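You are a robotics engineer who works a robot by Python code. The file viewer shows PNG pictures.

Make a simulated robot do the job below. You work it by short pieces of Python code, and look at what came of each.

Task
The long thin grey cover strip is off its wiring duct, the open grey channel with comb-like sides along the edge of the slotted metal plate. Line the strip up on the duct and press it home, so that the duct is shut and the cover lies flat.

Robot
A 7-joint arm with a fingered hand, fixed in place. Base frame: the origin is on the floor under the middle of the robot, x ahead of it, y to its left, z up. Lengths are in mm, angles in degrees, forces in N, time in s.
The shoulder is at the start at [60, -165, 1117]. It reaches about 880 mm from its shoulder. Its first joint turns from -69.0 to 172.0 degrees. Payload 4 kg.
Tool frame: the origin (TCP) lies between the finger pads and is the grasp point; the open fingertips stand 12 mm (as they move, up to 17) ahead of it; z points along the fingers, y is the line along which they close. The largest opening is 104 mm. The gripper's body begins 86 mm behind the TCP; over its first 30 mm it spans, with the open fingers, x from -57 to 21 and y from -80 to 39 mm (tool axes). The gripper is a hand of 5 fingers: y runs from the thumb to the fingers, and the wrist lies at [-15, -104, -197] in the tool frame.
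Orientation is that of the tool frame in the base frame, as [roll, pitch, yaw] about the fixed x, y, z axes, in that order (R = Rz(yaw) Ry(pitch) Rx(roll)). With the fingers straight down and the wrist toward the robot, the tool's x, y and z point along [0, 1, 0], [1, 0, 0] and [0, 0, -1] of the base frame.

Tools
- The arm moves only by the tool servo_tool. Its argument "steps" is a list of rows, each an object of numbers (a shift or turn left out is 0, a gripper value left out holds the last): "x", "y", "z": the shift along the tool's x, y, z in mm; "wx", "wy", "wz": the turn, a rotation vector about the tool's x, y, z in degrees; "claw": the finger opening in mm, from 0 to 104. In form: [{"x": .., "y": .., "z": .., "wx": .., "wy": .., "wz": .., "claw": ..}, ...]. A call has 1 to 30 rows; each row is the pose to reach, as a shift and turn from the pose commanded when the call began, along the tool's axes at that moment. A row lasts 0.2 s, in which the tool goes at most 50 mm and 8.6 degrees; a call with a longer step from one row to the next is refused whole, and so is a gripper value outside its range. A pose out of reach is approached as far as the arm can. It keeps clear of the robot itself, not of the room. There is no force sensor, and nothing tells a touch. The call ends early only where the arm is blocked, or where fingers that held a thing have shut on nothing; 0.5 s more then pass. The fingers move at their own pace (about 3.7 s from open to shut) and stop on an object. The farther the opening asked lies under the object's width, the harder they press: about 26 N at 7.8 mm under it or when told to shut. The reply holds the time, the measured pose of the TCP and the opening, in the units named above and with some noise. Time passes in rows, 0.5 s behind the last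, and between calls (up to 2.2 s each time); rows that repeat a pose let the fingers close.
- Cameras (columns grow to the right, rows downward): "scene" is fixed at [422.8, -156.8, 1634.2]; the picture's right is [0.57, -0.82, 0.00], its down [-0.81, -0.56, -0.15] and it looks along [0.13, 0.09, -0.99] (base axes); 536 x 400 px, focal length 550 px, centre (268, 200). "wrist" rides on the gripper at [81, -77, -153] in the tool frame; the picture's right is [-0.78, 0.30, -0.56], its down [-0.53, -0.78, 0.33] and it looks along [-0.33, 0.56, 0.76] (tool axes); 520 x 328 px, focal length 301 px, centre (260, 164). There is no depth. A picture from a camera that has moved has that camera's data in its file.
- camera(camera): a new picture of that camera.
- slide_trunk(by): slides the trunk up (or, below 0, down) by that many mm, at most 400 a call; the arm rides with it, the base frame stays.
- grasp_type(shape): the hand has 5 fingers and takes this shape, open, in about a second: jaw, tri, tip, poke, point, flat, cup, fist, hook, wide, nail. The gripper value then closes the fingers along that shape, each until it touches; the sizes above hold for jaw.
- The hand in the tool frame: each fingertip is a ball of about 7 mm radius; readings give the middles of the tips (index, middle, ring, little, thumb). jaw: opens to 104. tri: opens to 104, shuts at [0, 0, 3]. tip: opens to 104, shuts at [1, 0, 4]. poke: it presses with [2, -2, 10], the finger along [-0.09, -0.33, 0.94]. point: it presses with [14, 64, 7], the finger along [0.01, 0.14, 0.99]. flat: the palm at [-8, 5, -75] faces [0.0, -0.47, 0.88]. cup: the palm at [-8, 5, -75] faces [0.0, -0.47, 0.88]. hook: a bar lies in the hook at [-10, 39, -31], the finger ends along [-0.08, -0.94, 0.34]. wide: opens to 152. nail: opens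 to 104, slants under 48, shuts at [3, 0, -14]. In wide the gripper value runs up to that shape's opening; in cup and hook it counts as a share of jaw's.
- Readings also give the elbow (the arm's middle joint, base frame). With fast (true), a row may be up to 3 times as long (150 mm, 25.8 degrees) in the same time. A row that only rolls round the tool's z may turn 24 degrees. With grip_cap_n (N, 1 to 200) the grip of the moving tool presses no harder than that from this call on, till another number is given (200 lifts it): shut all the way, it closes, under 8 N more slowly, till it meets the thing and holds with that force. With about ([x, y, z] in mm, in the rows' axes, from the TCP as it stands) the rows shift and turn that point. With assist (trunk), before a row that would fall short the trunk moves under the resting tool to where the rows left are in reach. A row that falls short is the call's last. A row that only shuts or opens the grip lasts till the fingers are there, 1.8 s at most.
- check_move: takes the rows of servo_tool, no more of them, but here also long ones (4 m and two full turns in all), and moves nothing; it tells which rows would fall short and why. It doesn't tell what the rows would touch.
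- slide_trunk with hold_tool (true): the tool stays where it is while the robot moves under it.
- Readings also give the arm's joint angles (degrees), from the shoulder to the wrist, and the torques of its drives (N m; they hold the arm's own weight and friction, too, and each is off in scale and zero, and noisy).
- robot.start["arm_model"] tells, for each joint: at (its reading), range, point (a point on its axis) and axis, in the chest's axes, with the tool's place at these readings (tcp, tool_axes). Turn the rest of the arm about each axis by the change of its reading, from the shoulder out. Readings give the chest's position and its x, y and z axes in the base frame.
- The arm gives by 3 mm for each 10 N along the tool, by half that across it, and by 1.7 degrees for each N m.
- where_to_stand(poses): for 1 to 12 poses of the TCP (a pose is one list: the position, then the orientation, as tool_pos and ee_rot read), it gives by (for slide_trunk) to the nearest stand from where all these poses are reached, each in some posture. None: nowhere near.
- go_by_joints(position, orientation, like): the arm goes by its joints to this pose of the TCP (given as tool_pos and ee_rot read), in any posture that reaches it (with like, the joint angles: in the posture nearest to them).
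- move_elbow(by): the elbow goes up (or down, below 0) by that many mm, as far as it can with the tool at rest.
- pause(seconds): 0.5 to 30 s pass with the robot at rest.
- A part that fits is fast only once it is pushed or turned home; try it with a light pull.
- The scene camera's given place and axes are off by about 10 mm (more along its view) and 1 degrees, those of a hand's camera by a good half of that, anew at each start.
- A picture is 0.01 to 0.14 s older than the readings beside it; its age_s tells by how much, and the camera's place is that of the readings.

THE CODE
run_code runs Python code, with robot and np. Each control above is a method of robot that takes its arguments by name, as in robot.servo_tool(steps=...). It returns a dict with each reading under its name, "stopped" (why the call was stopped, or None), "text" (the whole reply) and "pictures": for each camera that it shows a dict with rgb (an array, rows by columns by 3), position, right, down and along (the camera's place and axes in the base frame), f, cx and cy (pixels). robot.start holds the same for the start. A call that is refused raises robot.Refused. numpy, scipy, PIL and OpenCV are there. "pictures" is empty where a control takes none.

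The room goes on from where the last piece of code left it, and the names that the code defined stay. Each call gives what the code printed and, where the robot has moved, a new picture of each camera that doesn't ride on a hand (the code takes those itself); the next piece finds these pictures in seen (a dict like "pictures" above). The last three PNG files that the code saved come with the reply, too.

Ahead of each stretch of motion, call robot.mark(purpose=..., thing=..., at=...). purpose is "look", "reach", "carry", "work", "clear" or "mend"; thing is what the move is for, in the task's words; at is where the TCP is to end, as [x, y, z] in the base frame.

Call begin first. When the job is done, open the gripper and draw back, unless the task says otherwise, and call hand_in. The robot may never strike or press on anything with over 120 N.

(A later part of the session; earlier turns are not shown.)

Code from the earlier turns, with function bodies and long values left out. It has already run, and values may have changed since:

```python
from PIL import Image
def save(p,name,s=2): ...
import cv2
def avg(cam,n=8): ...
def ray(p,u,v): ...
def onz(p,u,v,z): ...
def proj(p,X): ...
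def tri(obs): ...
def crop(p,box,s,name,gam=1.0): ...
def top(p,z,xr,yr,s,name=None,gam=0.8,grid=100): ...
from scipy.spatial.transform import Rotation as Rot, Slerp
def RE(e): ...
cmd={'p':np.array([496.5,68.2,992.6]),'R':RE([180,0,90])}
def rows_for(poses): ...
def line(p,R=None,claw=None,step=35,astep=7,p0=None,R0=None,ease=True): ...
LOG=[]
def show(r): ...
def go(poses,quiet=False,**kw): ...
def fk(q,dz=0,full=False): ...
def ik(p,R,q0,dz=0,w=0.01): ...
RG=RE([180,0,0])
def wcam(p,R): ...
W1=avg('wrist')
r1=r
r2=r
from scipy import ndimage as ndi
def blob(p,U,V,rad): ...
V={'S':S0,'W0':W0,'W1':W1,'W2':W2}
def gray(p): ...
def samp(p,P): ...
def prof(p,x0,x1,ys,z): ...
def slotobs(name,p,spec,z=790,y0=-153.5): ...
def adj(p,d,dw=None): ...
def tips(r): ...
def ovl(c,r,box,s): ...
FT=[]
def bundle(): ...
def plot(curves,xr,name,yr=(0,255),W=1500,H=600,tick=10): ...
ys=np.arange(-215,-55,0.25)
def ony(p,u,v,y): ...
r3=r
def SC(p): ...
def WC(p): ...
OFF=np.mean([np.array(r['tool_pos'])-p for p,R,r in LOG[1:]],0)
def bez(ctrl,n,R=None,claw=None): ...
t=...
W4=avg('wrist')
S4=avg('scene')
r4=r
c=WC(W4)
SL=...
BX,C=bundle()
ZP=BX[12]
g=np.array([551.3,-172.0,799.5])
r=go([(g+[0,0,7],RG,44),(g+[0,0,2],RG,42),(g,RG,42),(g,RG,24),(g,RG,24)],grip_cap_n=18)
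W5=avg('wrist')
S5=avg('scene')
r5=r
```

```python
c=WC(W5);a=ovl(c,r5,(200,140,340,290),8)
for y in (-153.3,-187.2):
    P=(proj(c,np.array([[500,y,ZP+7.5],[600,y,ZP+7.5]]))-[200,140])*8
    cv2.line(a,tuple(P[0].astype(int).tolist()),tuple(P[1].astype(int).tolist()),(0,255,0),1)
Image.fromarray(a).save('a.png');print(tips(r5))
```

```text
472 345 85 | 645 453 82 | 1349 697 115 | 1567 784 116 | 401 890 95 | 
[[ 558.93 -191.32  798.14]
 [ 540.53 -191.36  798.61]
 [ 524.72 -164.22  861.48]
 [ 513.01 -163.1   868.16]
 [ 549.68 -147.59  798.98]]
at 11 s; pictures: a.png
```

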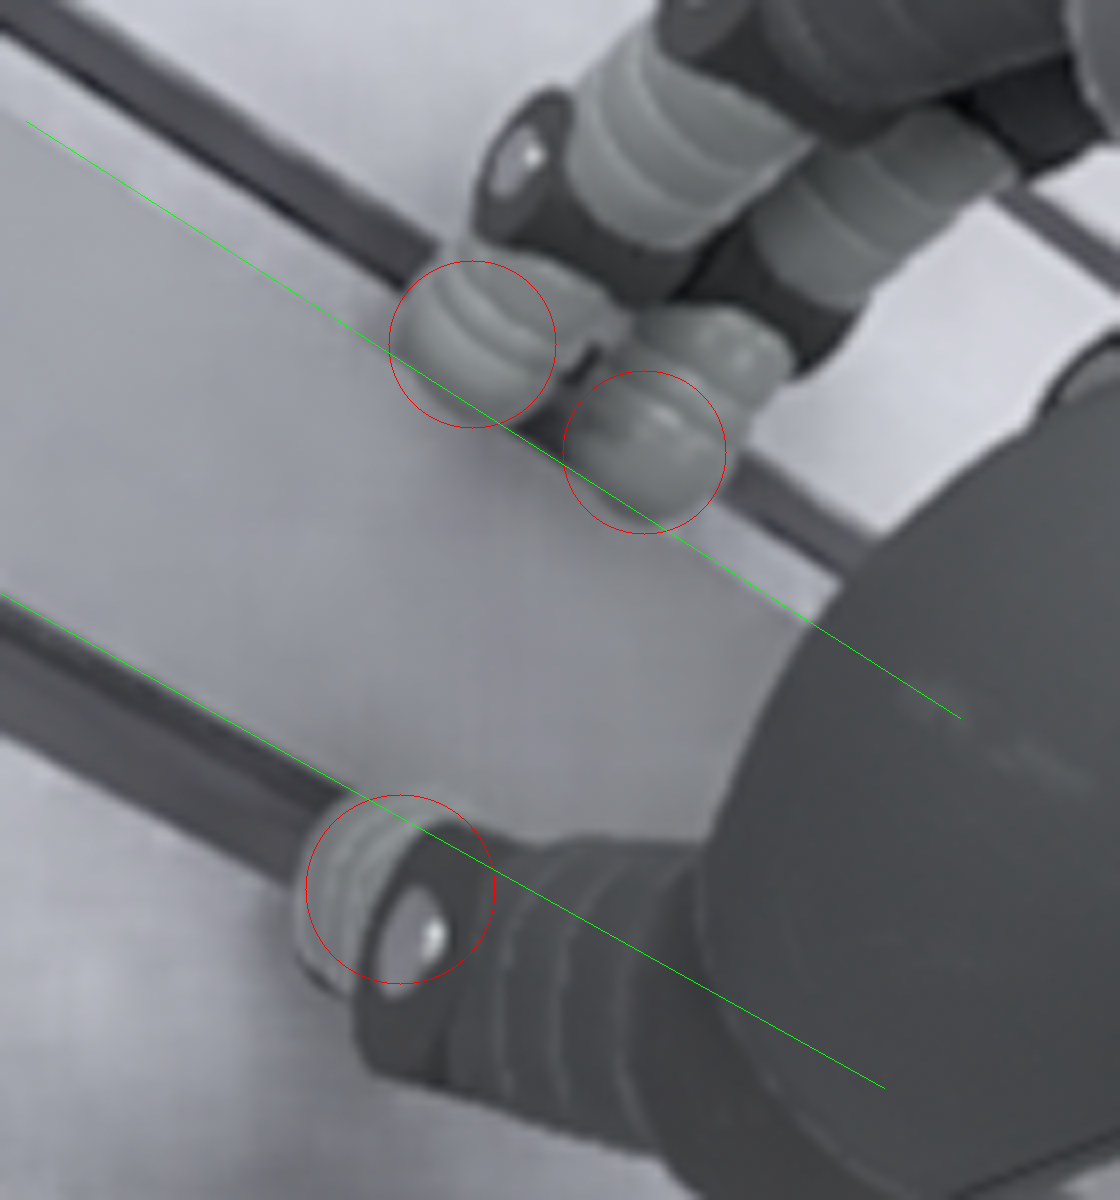

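```python
robot.mark(purpose='carry',thing='cover strip',at=[683.5,-98.6,836])
g=cmd['p'].copy()
r=go([(g+[0,0,3],RG,None),(g+[0,0,7],RG,None),(g+[0,0,11],RG,None)])
W6=avg('wrist');S6=avg('scene');r6=r
save(W6,'w.png',3);print(W6['position'])
top(SC(S6),ZP+16,(210,1000),(-230,-50),2,'a.png')
```

```text
cmd [ 551.3 -172.   810.5]
stopped None
clock 12.4
tool_pos [549.5, -170.9, 811.8]
ee_rot [-179.8, 0.0, -0.3]
opening 23.9
fingertips [[9.3, 16.7, 3.6], [-9.5, 17.9, 2.0], [-25.4, -5.1, -63.4], [-36.5, -5.6, -69.6], [0.2, -18.9, 2.1]]
joint angles [102.7, 24.1, -127.6, 90.2, -94.8, 90.9, -26.2]
joint torques [18.19, 0.39, 6.31, -0.56, -0.36, 0.73, -0.2]
elbow [373.5, -289.1, 1174.3]
chest position [4.3, -1.7, 1117.0]
[631.2 -96.1 962.1]
at 12 s; pictures: scene, w.png, a.png
```

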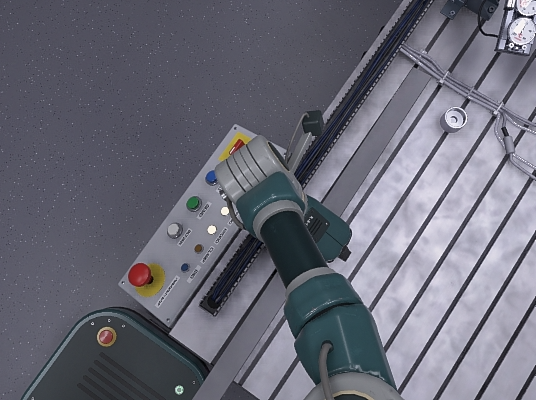

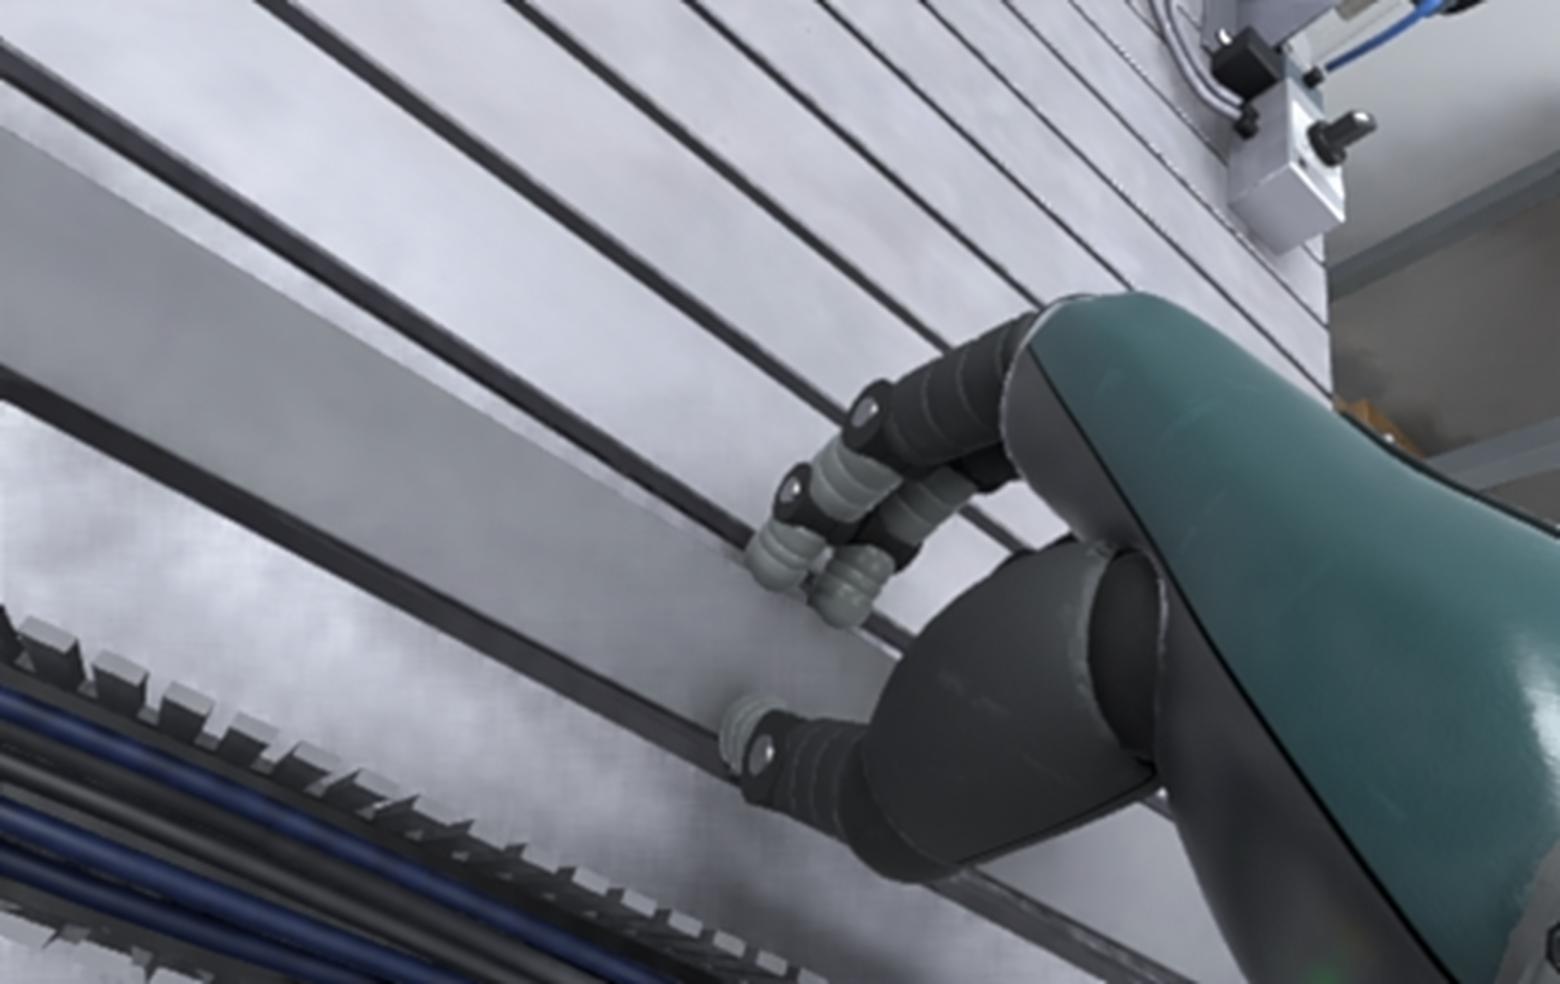

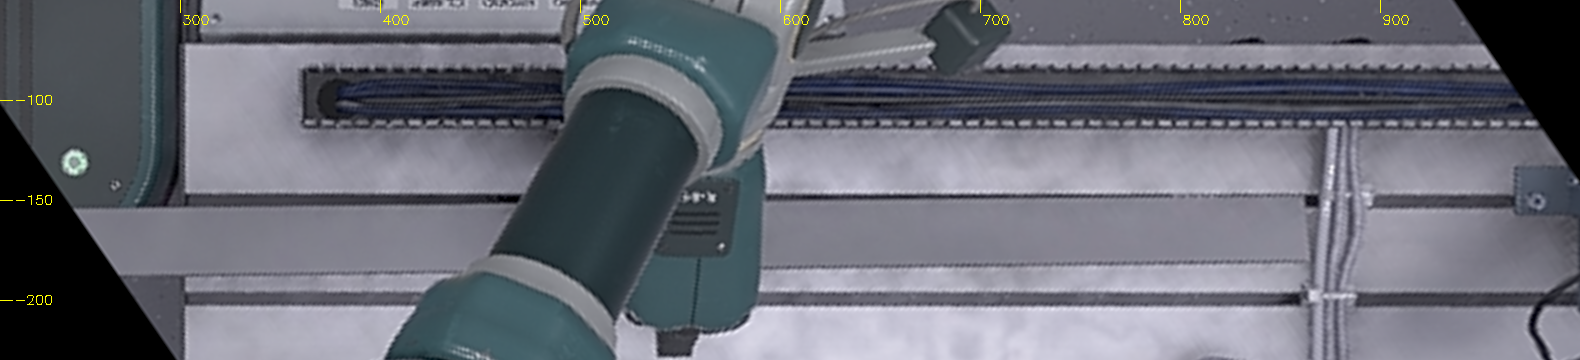

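```python
W6b=avg('wrist');S6b=avg('scene');print(W6b['position'])
top(SC(S6b),ZP+7.5,(210,1000),(-230,-50),2,'a.png')
c=WC(W6b);a=ovl(c,r6,(200,140,340,290),8);Image.fromarray(a).save('b.png')
ys=np.arange(-215,-135,0.1)
plot([(ys,prof(k,600,630,ys,ZP)) for k in(SC(S6b),WC(W6b),WC(W6),WC(W5),SC(S5))],(-215,-135),'c.png',tick=5)
```

```text
[631.2 -96.1 962.1]
474 383 86 | 664 480 84 | 1438 672 118 | 1650 748 119 | 436 837 95 |
at 12 s; pictures: a.png, b.png, c.png
```

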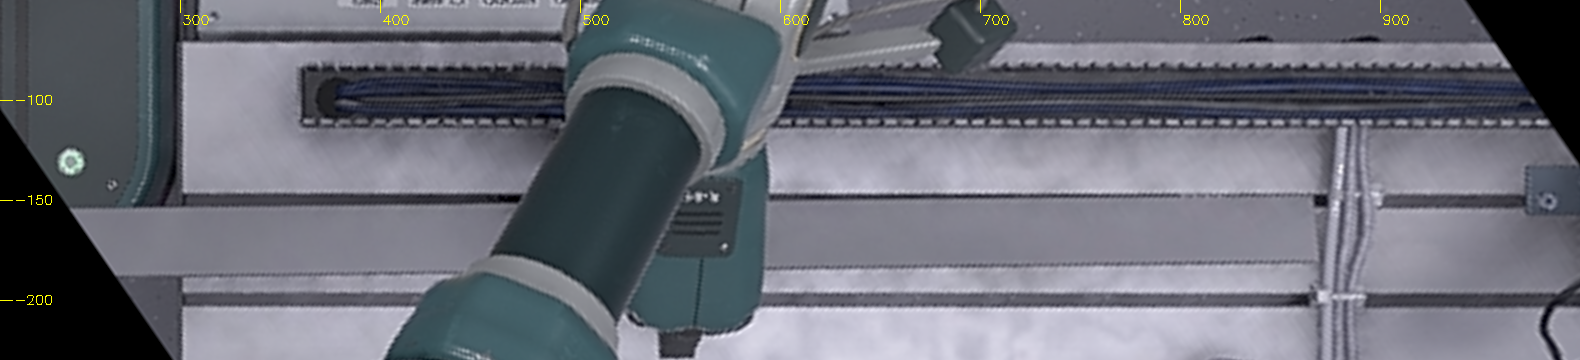

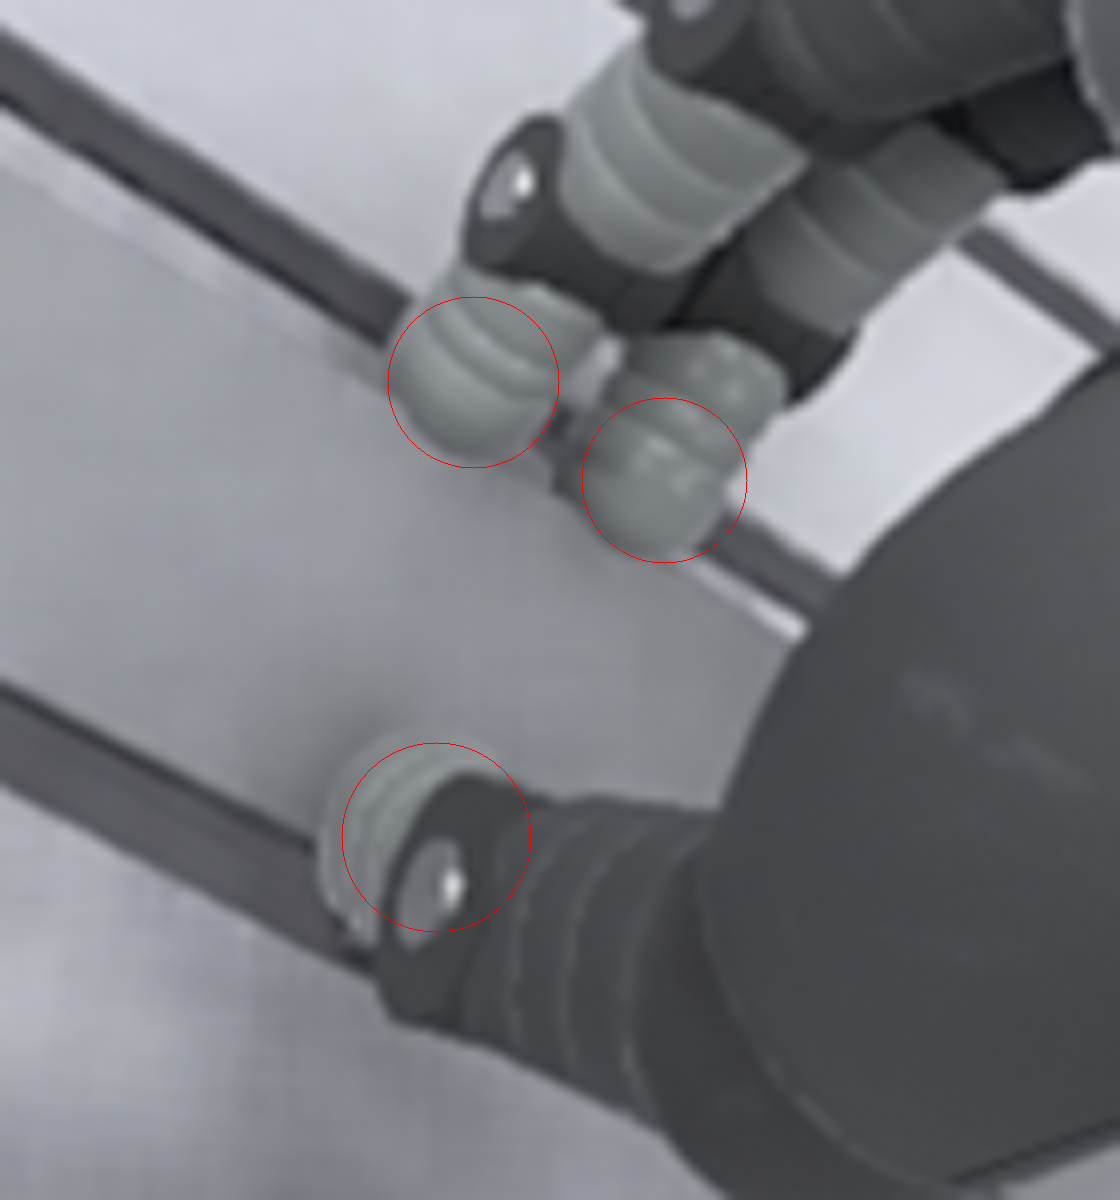

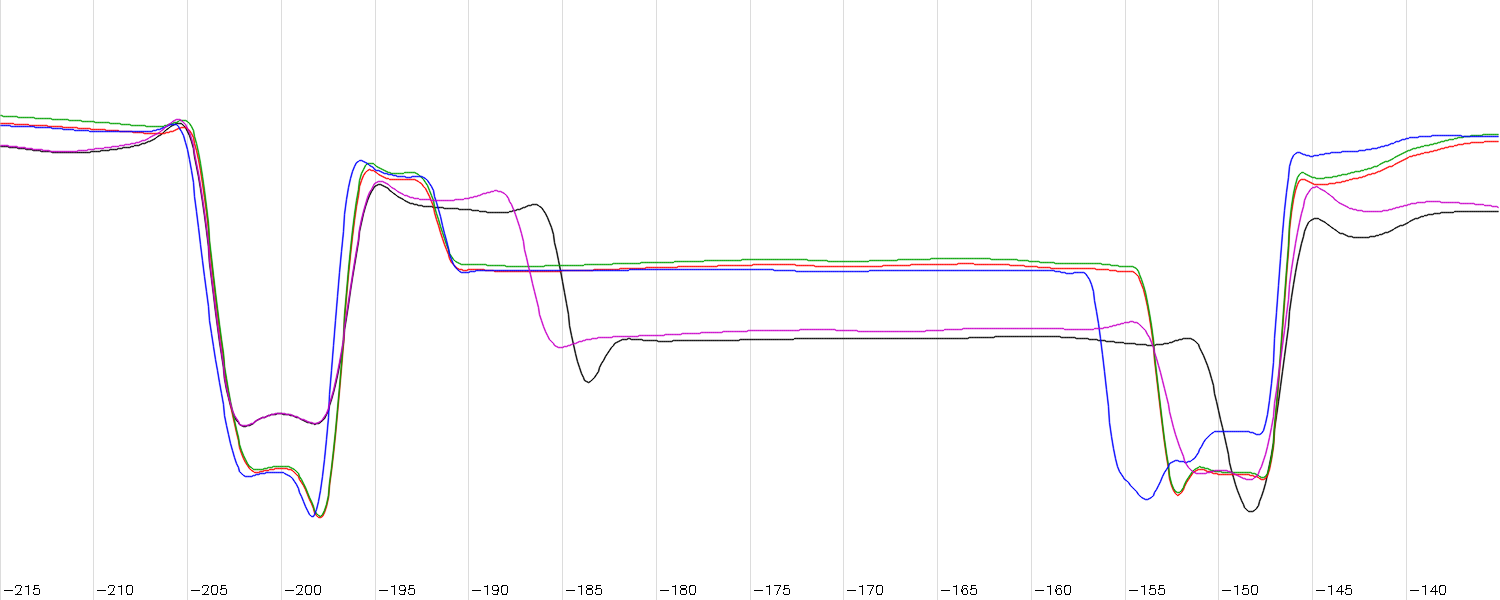

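```python
robot.mark(purpose='mend',thing='cover strip',at=[546,-181,850])
g=cmd['p'].copy();h=g+[-4,-11,0]
r=go([(g+[-2,-3,-0.5],RG,None),(g+[-4,-8,-1.5],RG,None),(h+[0,0,-3],RG,None),(h+[0,0,-3],RG,42),(h+[0,0,10],RG,42),(h+[0,0,28],RG,42),(h+[0,0,39],RG,42)])
r=robot.grasp_type(shape='nail');show(r)
S7=avg('scene');W7=avg('wrist');r7=r
top(SC(S7),ZP+7.5,(210,1000),(-230,-50),2,'a.png');save(W7,'w.png',3)
```

```text
cmd [ 547.3 -183.   849.5]
stopped None
clock 14.6
tool_pos [546.2, -182.5, 849.8]
ee_rot [-179.7, 0.0, -0.2]
opening 44.2
fingertips [[9.6, 28.1, 3.7], [-8.9, 28.9, 2.9], [-25.2, -6.9, -55.0], [-36.7, -7.9, -62.0], [0.5, -30.5, 2.9]]
joint angles [107.1, 27.0, -126.5, 93.5, -93.4, 93.7, -27.9]
joint torques [17.87, 0.9, 5.9, -1.33, -0.32, 0.7, -0.16]
elbow [358.7, -303.0, 1200.3]
chest position [3.9, -1.8, 1117.1]
stopped None
clock 15.5
tool_pos [546.3, -182.4, 849.4]
ee_rot [-179.8, 0.0, -0.2]
opening 101.6
fingertips [[0.3, 56.9, 2.9], [-9.5, -3.3, -43.6], [-25.2, -6.9, -55.0], [-36.7, -7.9, -62.0], [0.0, -58.1, 1.7]]
joint angles [107.1, 27.0, -126.5, 93.4, -93.4, 93.7, -27.9]
joint torques [17.65, 0.42, 6.21, -1.49, -0.36, 0.68, -0.21]
elbow [358.7, -303.0, 1200.3]
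chest position [4.2, -1.7, 1117.1]
at 15 s; pictures: scene, a.png, w.png
```

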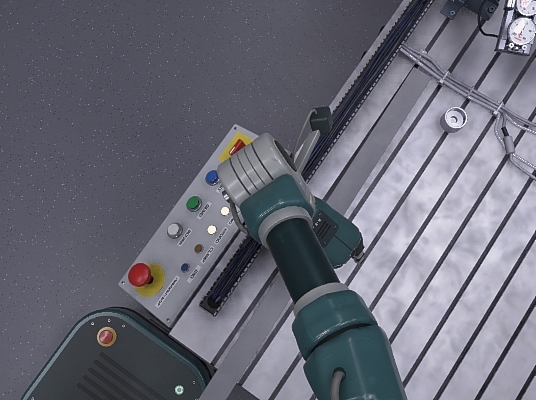

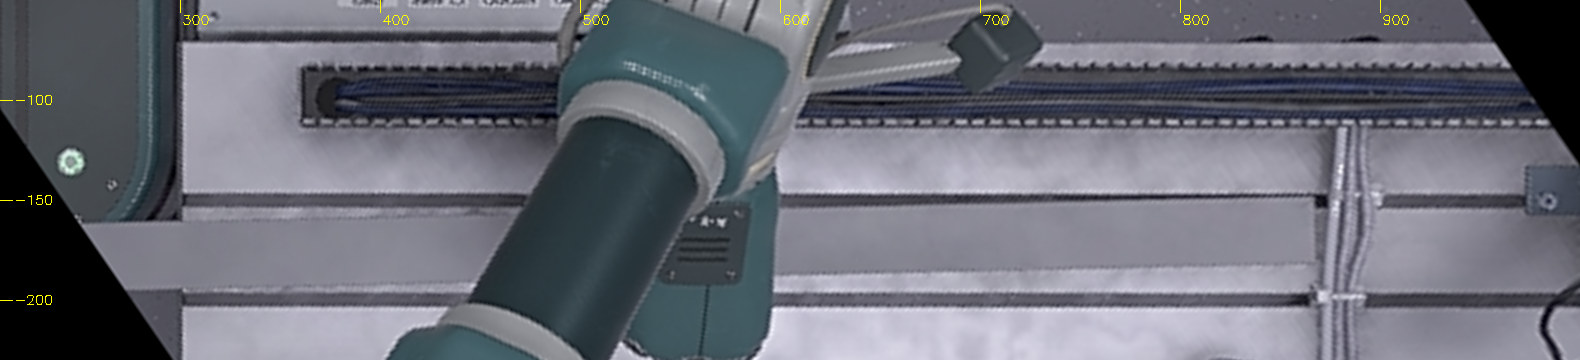

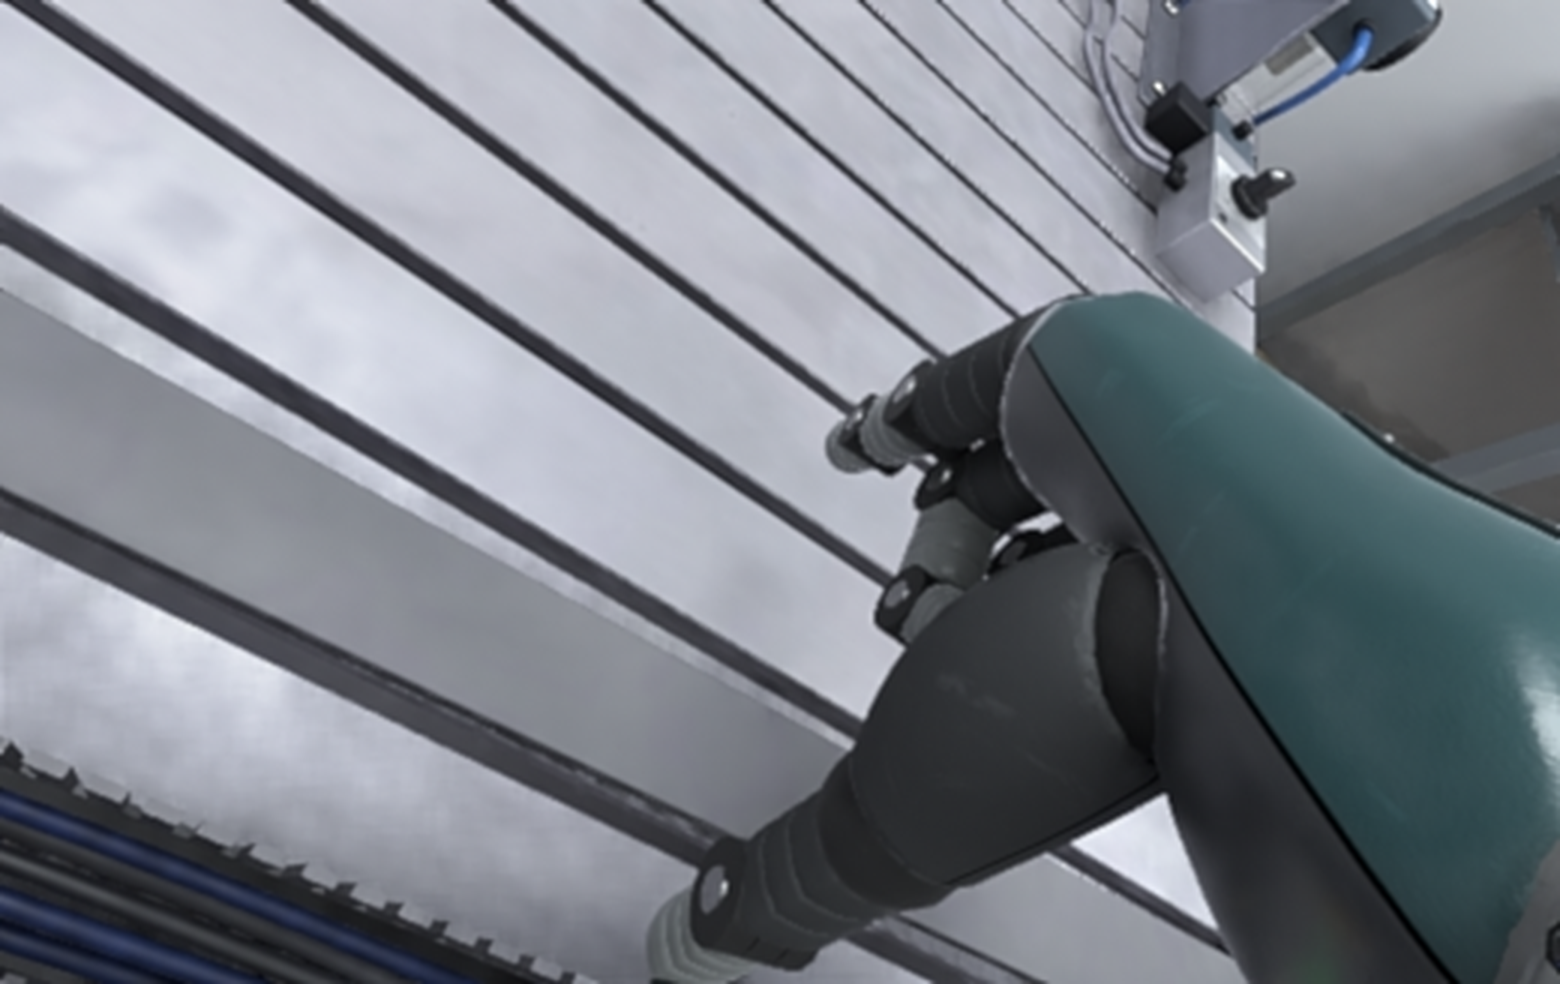

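```python
def edge(p,x,y,z,sign,hw=3,dx=8,slope=0):
    ys=np.arange(-hw-2,hw+2.01,0.1);X,Y=np.meshgrid(np.arange(x-dx,x+dx,0.5),ys)
    Z=z(X) if callable(z) else np.full_like(X,z)
    g=samp(p,np.stack([X,y+Y+slope*(X-x),Z],-1)).mean(1)
    d=ndi.gaussian_filter1d(g,5,order=1);d=np.abs(d) if sign==0 else d*sign
    d[:20]=0;d[-20:]=0
    if np.isnan(d).any(): return np.nan,0
    i=np.argmax(d);return y+ys[i],d[i]*10
c=SC(S7)
xs=np.array([320,350,380,410,630,670,710,750,790,830])
E=np.array([edge(c,x,-188.5+0.0218*(x-550),ZP+7.5,-1,slope=0.022) for x in xs]);print(E.T)
pf=np.polyfit(xs-548,E[:,0],1);print(pf,np.degrees(pf[0]),E[:,0]-np.polyval(pf,xs-548))
c=WC(W7)
for x in (560,600,640,680): print(x,edge(c,x,np.polyval(pf,x-548),ZP+7.5,-1,slope=0.022),edge(c,x,np.polyval(pf,x-548)+34,ZP+7.5,-1,slope=0.022),np.polyval(pf,x-548))
RN=RE([180,0,np.degrees(pf[0])+0.2])
yc=pf[1]+16.9
robot.mark(purpose='reach',thing='cover strip',at=[548,float(yc),797])
g=np.array([548.5,yc-1.2,846])
r=go([(cmd['p']+[0.5,3,0],RG,44),(cmd['p']+[1,7,-1],RN,44),(g,RN,44),(g,RN,44)]+[(g+[0,0,-i*0.5],RN,44) for i in range(1,8)])
S8=avg('scene');W8=avg('wrist');r8=r
save(W8,'w.png',3);Image.fromarray(ovl(WC(W8),r8,(200,130,350,320),7)).save('b.png')
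```

```text
[[-193.91 -193.66 -193.11 -192.35 -187.06 -186.18 -185.51 -184.44 -183.57 -182.8 ]
 [   8.26    4.23   10.73   14.8    32.42   26.57   16.37   23.71   20.45   17.02]]
[   0.02 -189.07] 1.298334335630428 [ 0.33 -0.1  -0.22 -0.15  0.16  0.13 -0.11  0.06  0.02 -0.11]
560 (np.float64(-189.40264501476264), np.float64(12.952289828078046)) (np.float64(-155.40264501476264), np.float64(47.31151081509405)) -188.80264501476262
600 (np.float64(-188.3962366568249), np.float64(22.055614585575356)) (np.float64(-154.4962366568249), np.float64(52.798496390571486)) -187.89623665682487
640 (np.float64(-187.48982829888712), np.float64(35.2908218074998)) (np.float64(-153.6898282988871), np.float64(55.16009790989581)) -186.9898282988871
680 (np.float64(-186.58341994094937), np.float64(44.37557184895276)) (nan, 0) -186.08341994094934
cmd [ 548.5 -173.4  842.5]
stopped None
clock 17.8
tool_pos [547.7, -172.0, 844.4]
ee_rot [-179.7, 0.1, 1.3]
opening 43.7
fingertips [[1.0, 28.8, -14.1], [-9.2, -4.5, -46.3], [-25.0, -6.4, -55.7], [-36.8, -9.4, -62.3], [1.5, -30.5, -15.0]]
joint angles [106.3, 25.9, -126.3, 93.3, -94.0, 93.1, -28.1]
joint torques [18.3, 0.49, 6.1, -1.16, -0.38, 0.67, -0.15]
elbow [362.8, -299.4, 1193.6]
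chest position [4.2, -1.7, 1117.1]
621 283 77 | 893 578 97 | 1142 680 99 | 1328 781 101 | 432 898 93 |
at 18 s; pictures: scene, w.png, b.png
```

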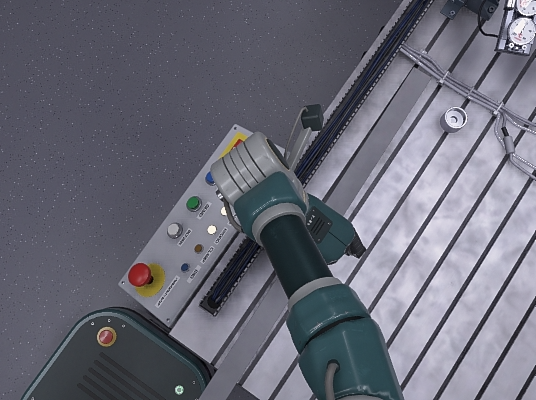

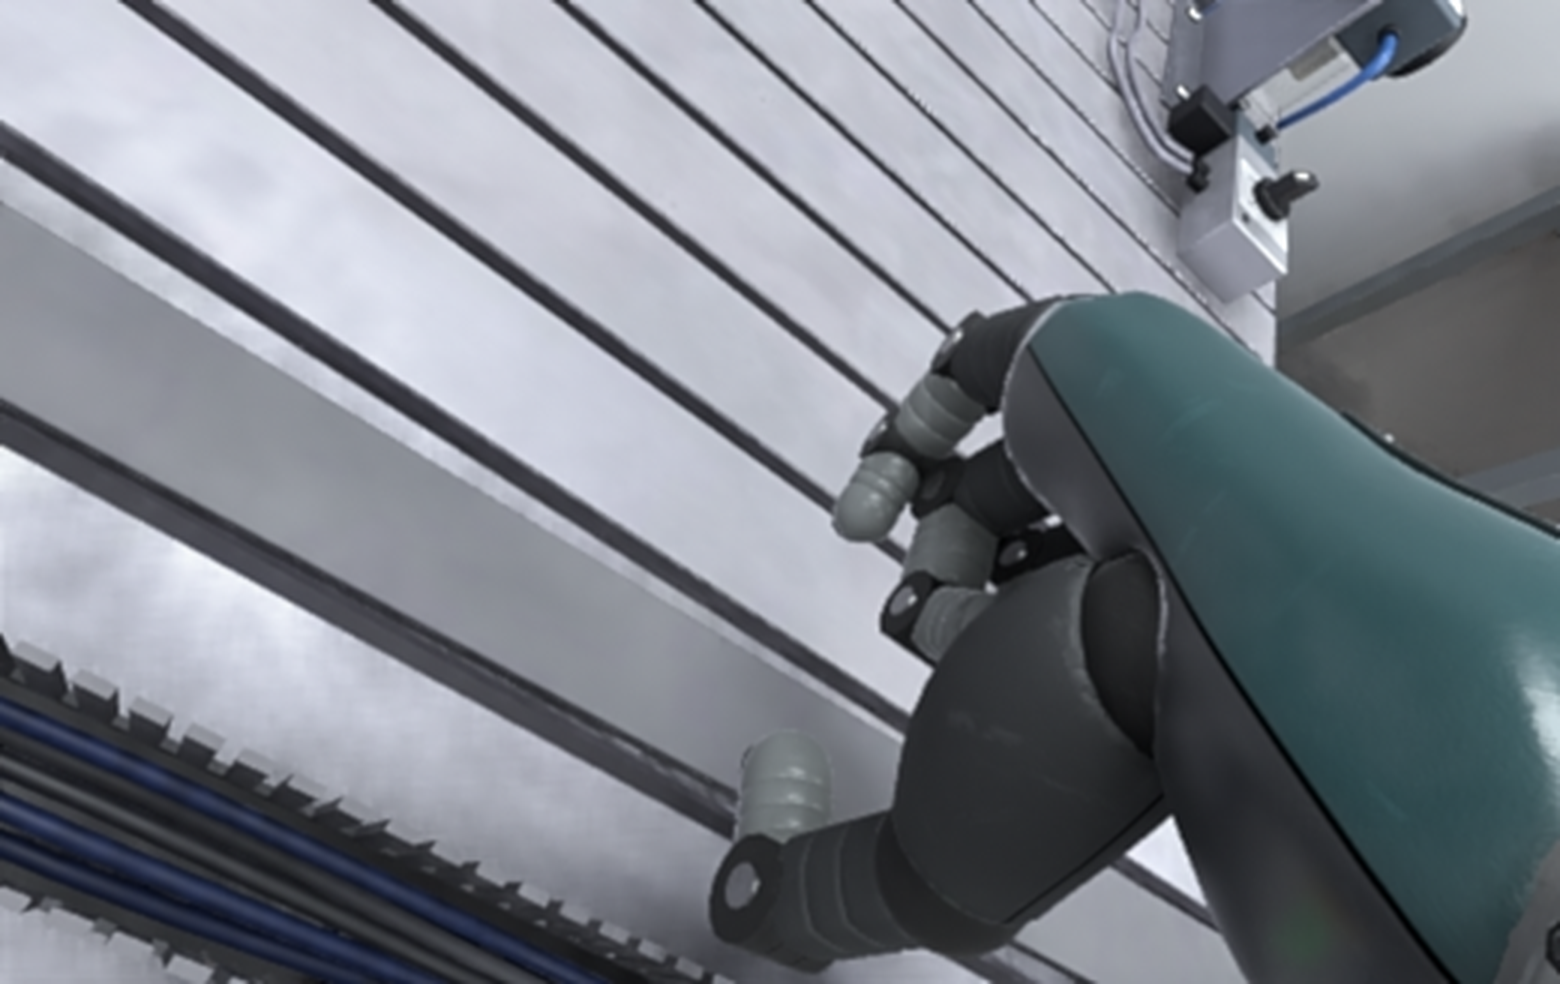

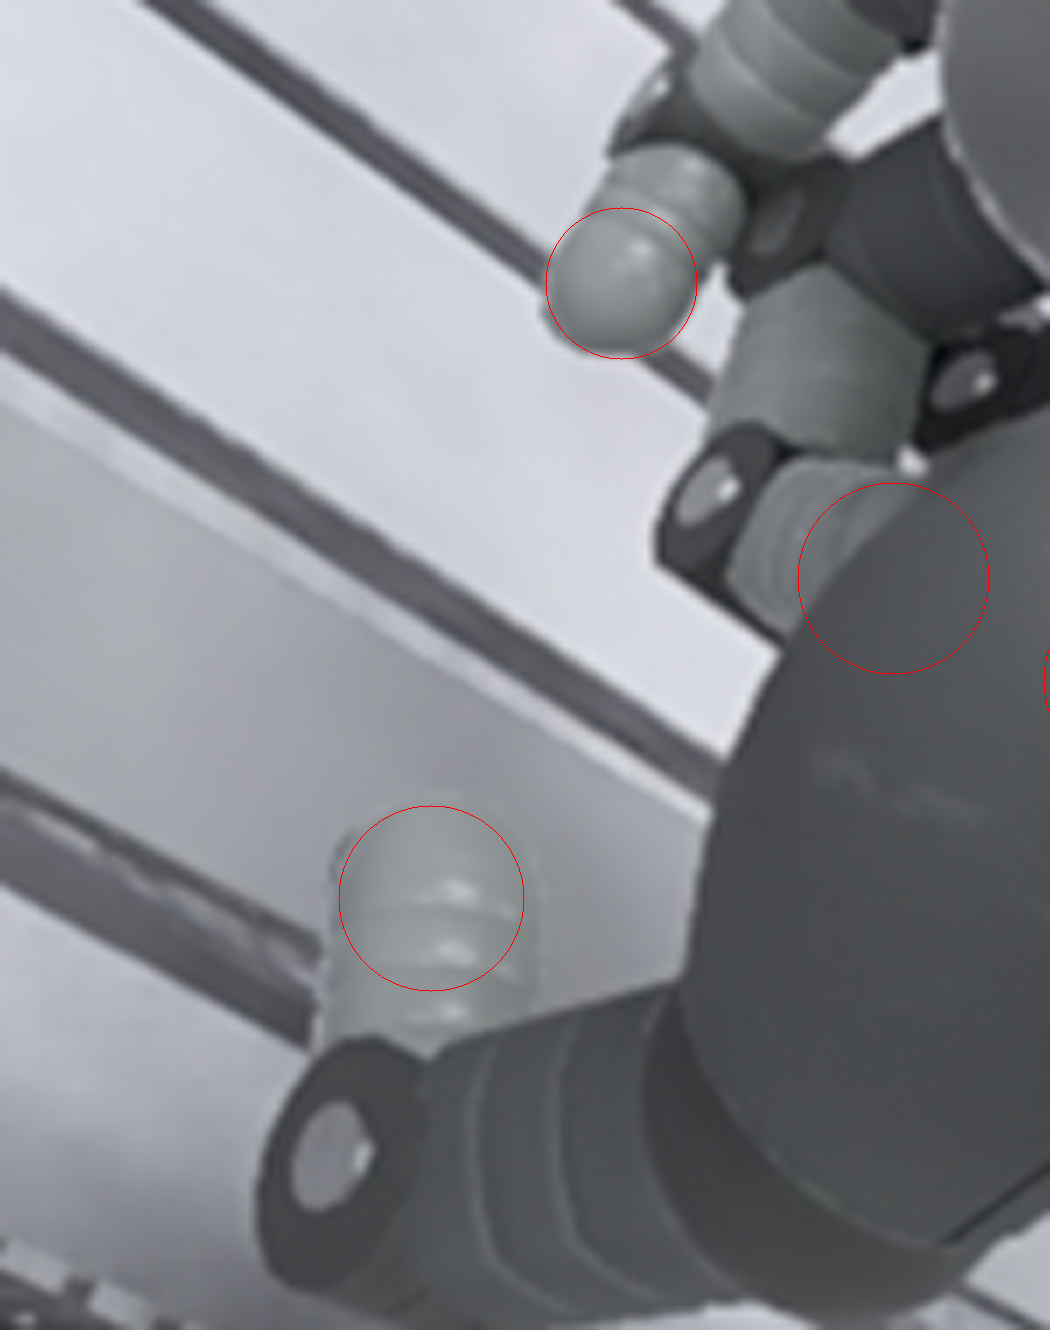

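```python
def toolray(c,r,u,v):
    o,d=ray(c,u,v);R=RE(r['ee_rot']);return R.inv().apply(o-r['tool_pos']),R.inv().apply(d)
def at_x(c,r,U,Vv,x):
    o,d=toolray(c,r,U/3,Vv/3);return o+d*(x-o[0])/d[0]
for x in (8,10,12):
    print(x,'nail IP',at_x(WC(W8),r8,742,885,x),'len',np.linalg.norm((at_x(WC(W8),r8,742,885,x)-r8['fingertips'][4])[1:]))
    for W_,r_,uv in ((W4,r4,(745,814)),(W5,r5,(755,773)),(W7,r7,(713,889)),(W1,r1,(721,878))):
        P=at_x(WC(W_),r_,*uv,x-1.5);print('   ',P,np.linalg.norm((P-r_['fingertips'][4])[1:]))
print('IP outer rim',[at_x(WC(W8),r8,*uv,x) for uv,x in (((725,940),9),((745,950),6),((810,970),-6))])
print('index DIP',at_x(WC(W8),r8,880,428,8),'nail corner',at_x(WC(W8),r8,836,529,5),'thumb nail',at_x(WC(W8),r8,747,748,6.5))
```

```text
8 nail IP [  8.   -51.95 -23.61] len 23.110512382596518
    [  6.5  -38.35 -12.28] 16.88262861615665
    [  6.5  -31.33 -13.64] 18.877550390002156
    [  6.5  -51.94 -10.58] 13.739222078381347
    [  6.5  -49.79 -12.3 ] 15.655614168343993
10 nail IP [ 10.   -52.73 -27.14] len 25.32574954808228
    [  8.5  -39.44 -15.96] 20.706208412407154
    [  8.5  -32.61 -17.35] 22.7671116865521
    [  8.5  -52.69 -14.33] 16.91962373458082
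    [  8.5  -50.6  -16.03] 19.44212433316625
12 nail IP [ 12.   -53.5  -30.67] len 27.836218601877277
    [ 10.5  -40.54 -19.65] 24.537080982474276
    [ 10.5  -33.89 -21.06] 26.66718548836695
    [ 10.5  -53.44 -18.08] 20.32388468388427
    [ 10.5  -51.41 -19.75] 23.237404047050667
IP outer rim [array([  9.  , -60.18, -25.45]), array([  6.  , -60.46, -26.63]), array([ -6.  , -59.17, -26.39])]
index DIP [  8.    43.72 -21.36] nail corner [  5.    22.63 -11.12] thumb nail [  6.5  -26.85  -7.63]
at 18 s; pictures: none, as the robot has not moved
```

```python
robot.mark(purpose='reach',thing='cover strip',at=[547.3,-173.6,783])
x=548.3
r=go([([x,-177.5,830],RN,40),([x,-178,812],RN,40),([x,-176.5,799],RN,40),([x,-175,793],RN,40),([x,-175,787],RN,40),([x,-175,783],RN,40),([x,-175,780.5],RN,40)])
S9=avg('scene');W9=avg('wrist');r9=r;print(W9['position'])
save(W9,'w.png',3);Image.fromarray(ovl(WC(W9),r9,(200,130,350,320),7)).save('b.png');print(tips(r9))
```

```text
cmd [ 548.3 -175.   780.5]
stopped None
clock 19.5
tool_pos [545.9, -173.6, 782.1]
ee_rot [-179.9, 0.0, 1.4]
opening 40.8
fingertips [[2.1, 28.1, -14.1], [-9.2, -4.5, -46.3], [-25.3, -6.4, -54.9], [-35.8, -7.6, -62.1], [1.2, -28.1, -15.8]]
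joint angles [97.5, 25.3, -125.3, 89.9, -100.2, 90.9, -26.1]
joint torques [15.89, 0.48, 4.92, -0.44, -0.24, 0.03, -0.2]
elbow [373.9, -297.1, 1150.0]
chest position [3.0, -1.7, 1118.4]
[627.1 -95.9 934.9]
618 298 76 | 900 596 96 | 1140 701 97 | 1320 767 99 | 462 882 92 | 
[[ 548.69 -201.66  796.15]
 [ 536.59 -169.41  828.41]
 [ 520.45 -167.92  837.01]
 [ 509.93 -166.99  844.21]
 [ 546.41 -145.51  797.95]]
at 19 s; pictures: scene, w.png, b.png
```

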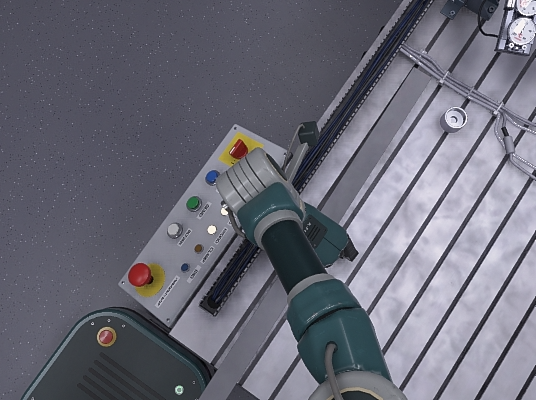

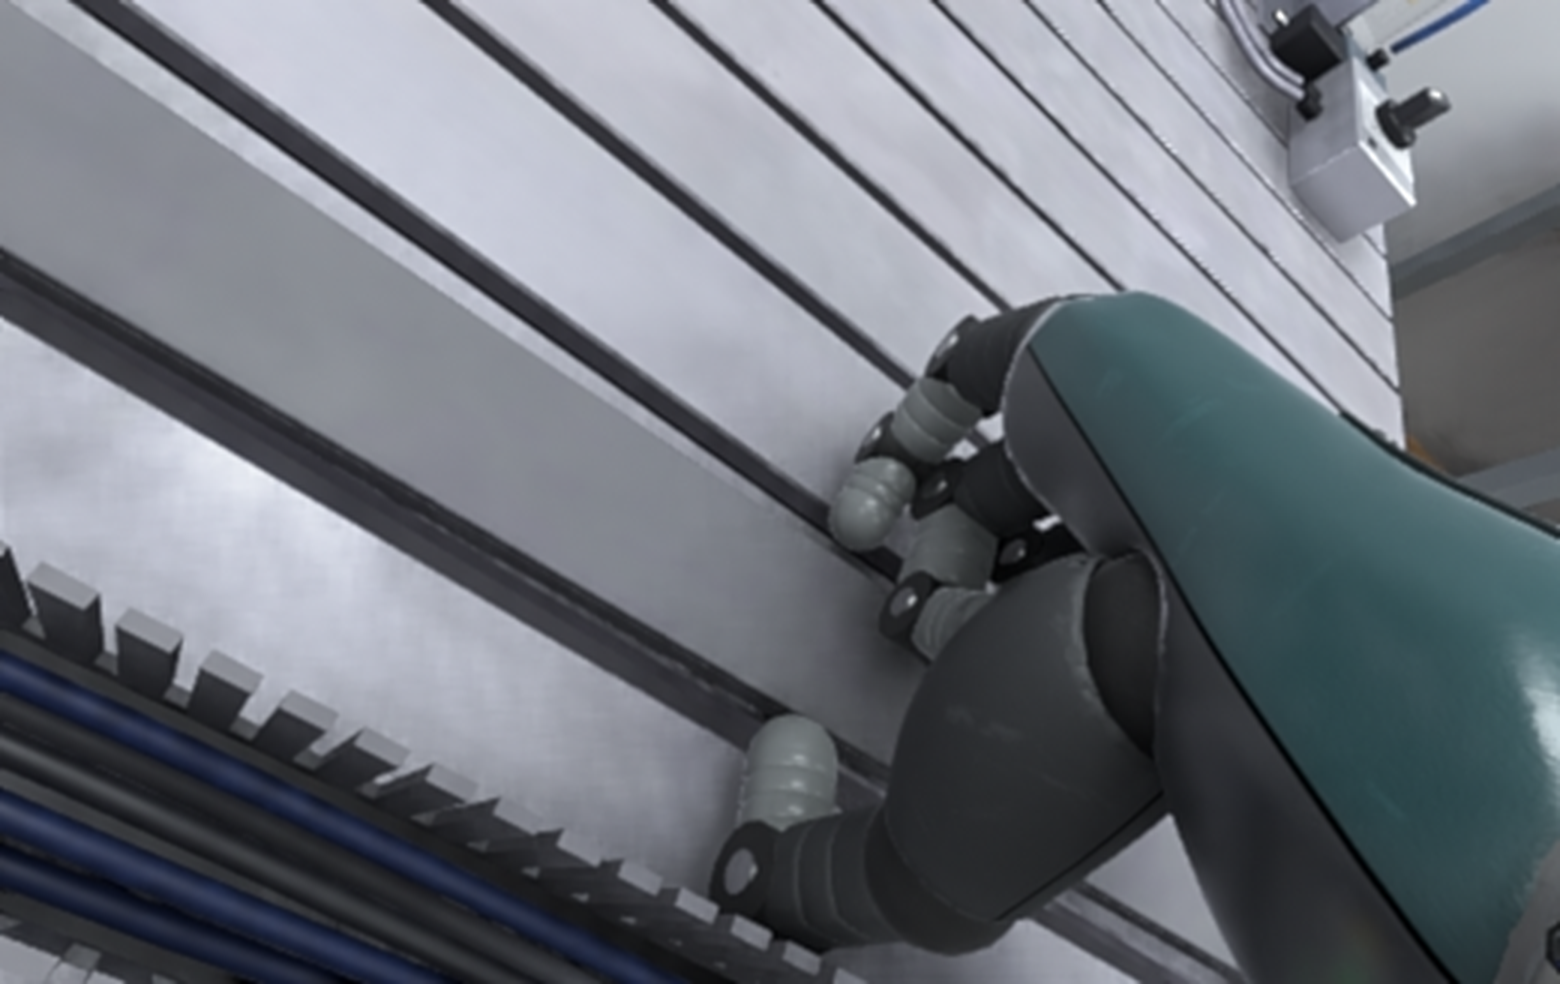

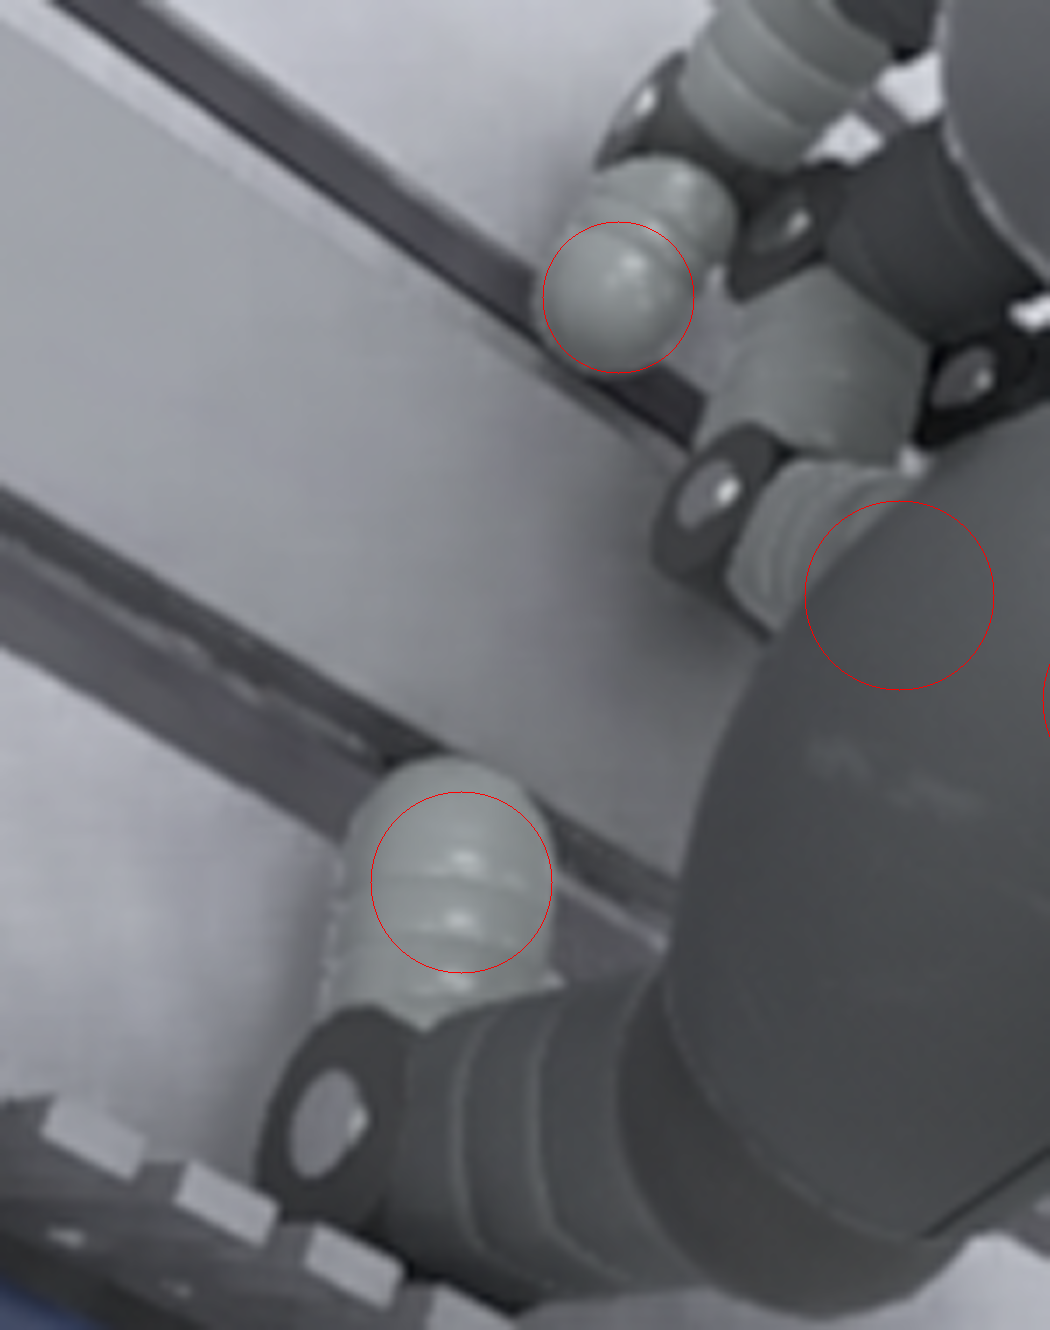

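```python
g=cmd['p'].copy()
r=go([(g,RN,0)],grip_cap_n=6)
S10=avg('scene');W10=avg('wrist');r10=r;print(W10['position'])
top(SC(S10),ZP+7.5,(210,1000),(-230,-50),2,'a.png');Image.fromarray(ovl(WC(W10),r10,(200,130,350,320),7)).save('b.png');print(tips(r10))
```

```text
cmd [ 548.3 -175.   780.5]
stopped None
clock 21.8
tool_pos [547.5, -174.9, 781.2]
ee_rot [-179.9, 0.0, 1.3]
opening 35.1
fingertips [[2.0, 26.2, -15.4], [-9.0, -4.2, -52.6], [-24.3, -7.5, -60.0], [-36.4, -8.6, -65.8], [2.3, -20.6, -15.5]]
joint angles [97.5, 25.3, -125.3, 89.8, -100.2, 90.9, -26.1]
joint torques [16.76, -0.41, 6.11, 0.08, -0.05, -0.15, -0.25]
elbow [373.9, -297.1, 1150.0]
chest position [3.2, -2.1, 1118.2]
[626.2 -97.5 932.8]
606 299 78 | 946 559 100 | 1174 684 102 | 1359 765 102 | 455 777 91 | 
[[ 550.09 -201.07  796.55]
 [ 538.41 -171.    833.81]
 [ 523.04 -168.06  841.21]
 [ 510.92 -167.24  847.01]
 [ 549.33 -154.28  796.74]]
at 22 s; pictures: scene, a.png, b.png
```

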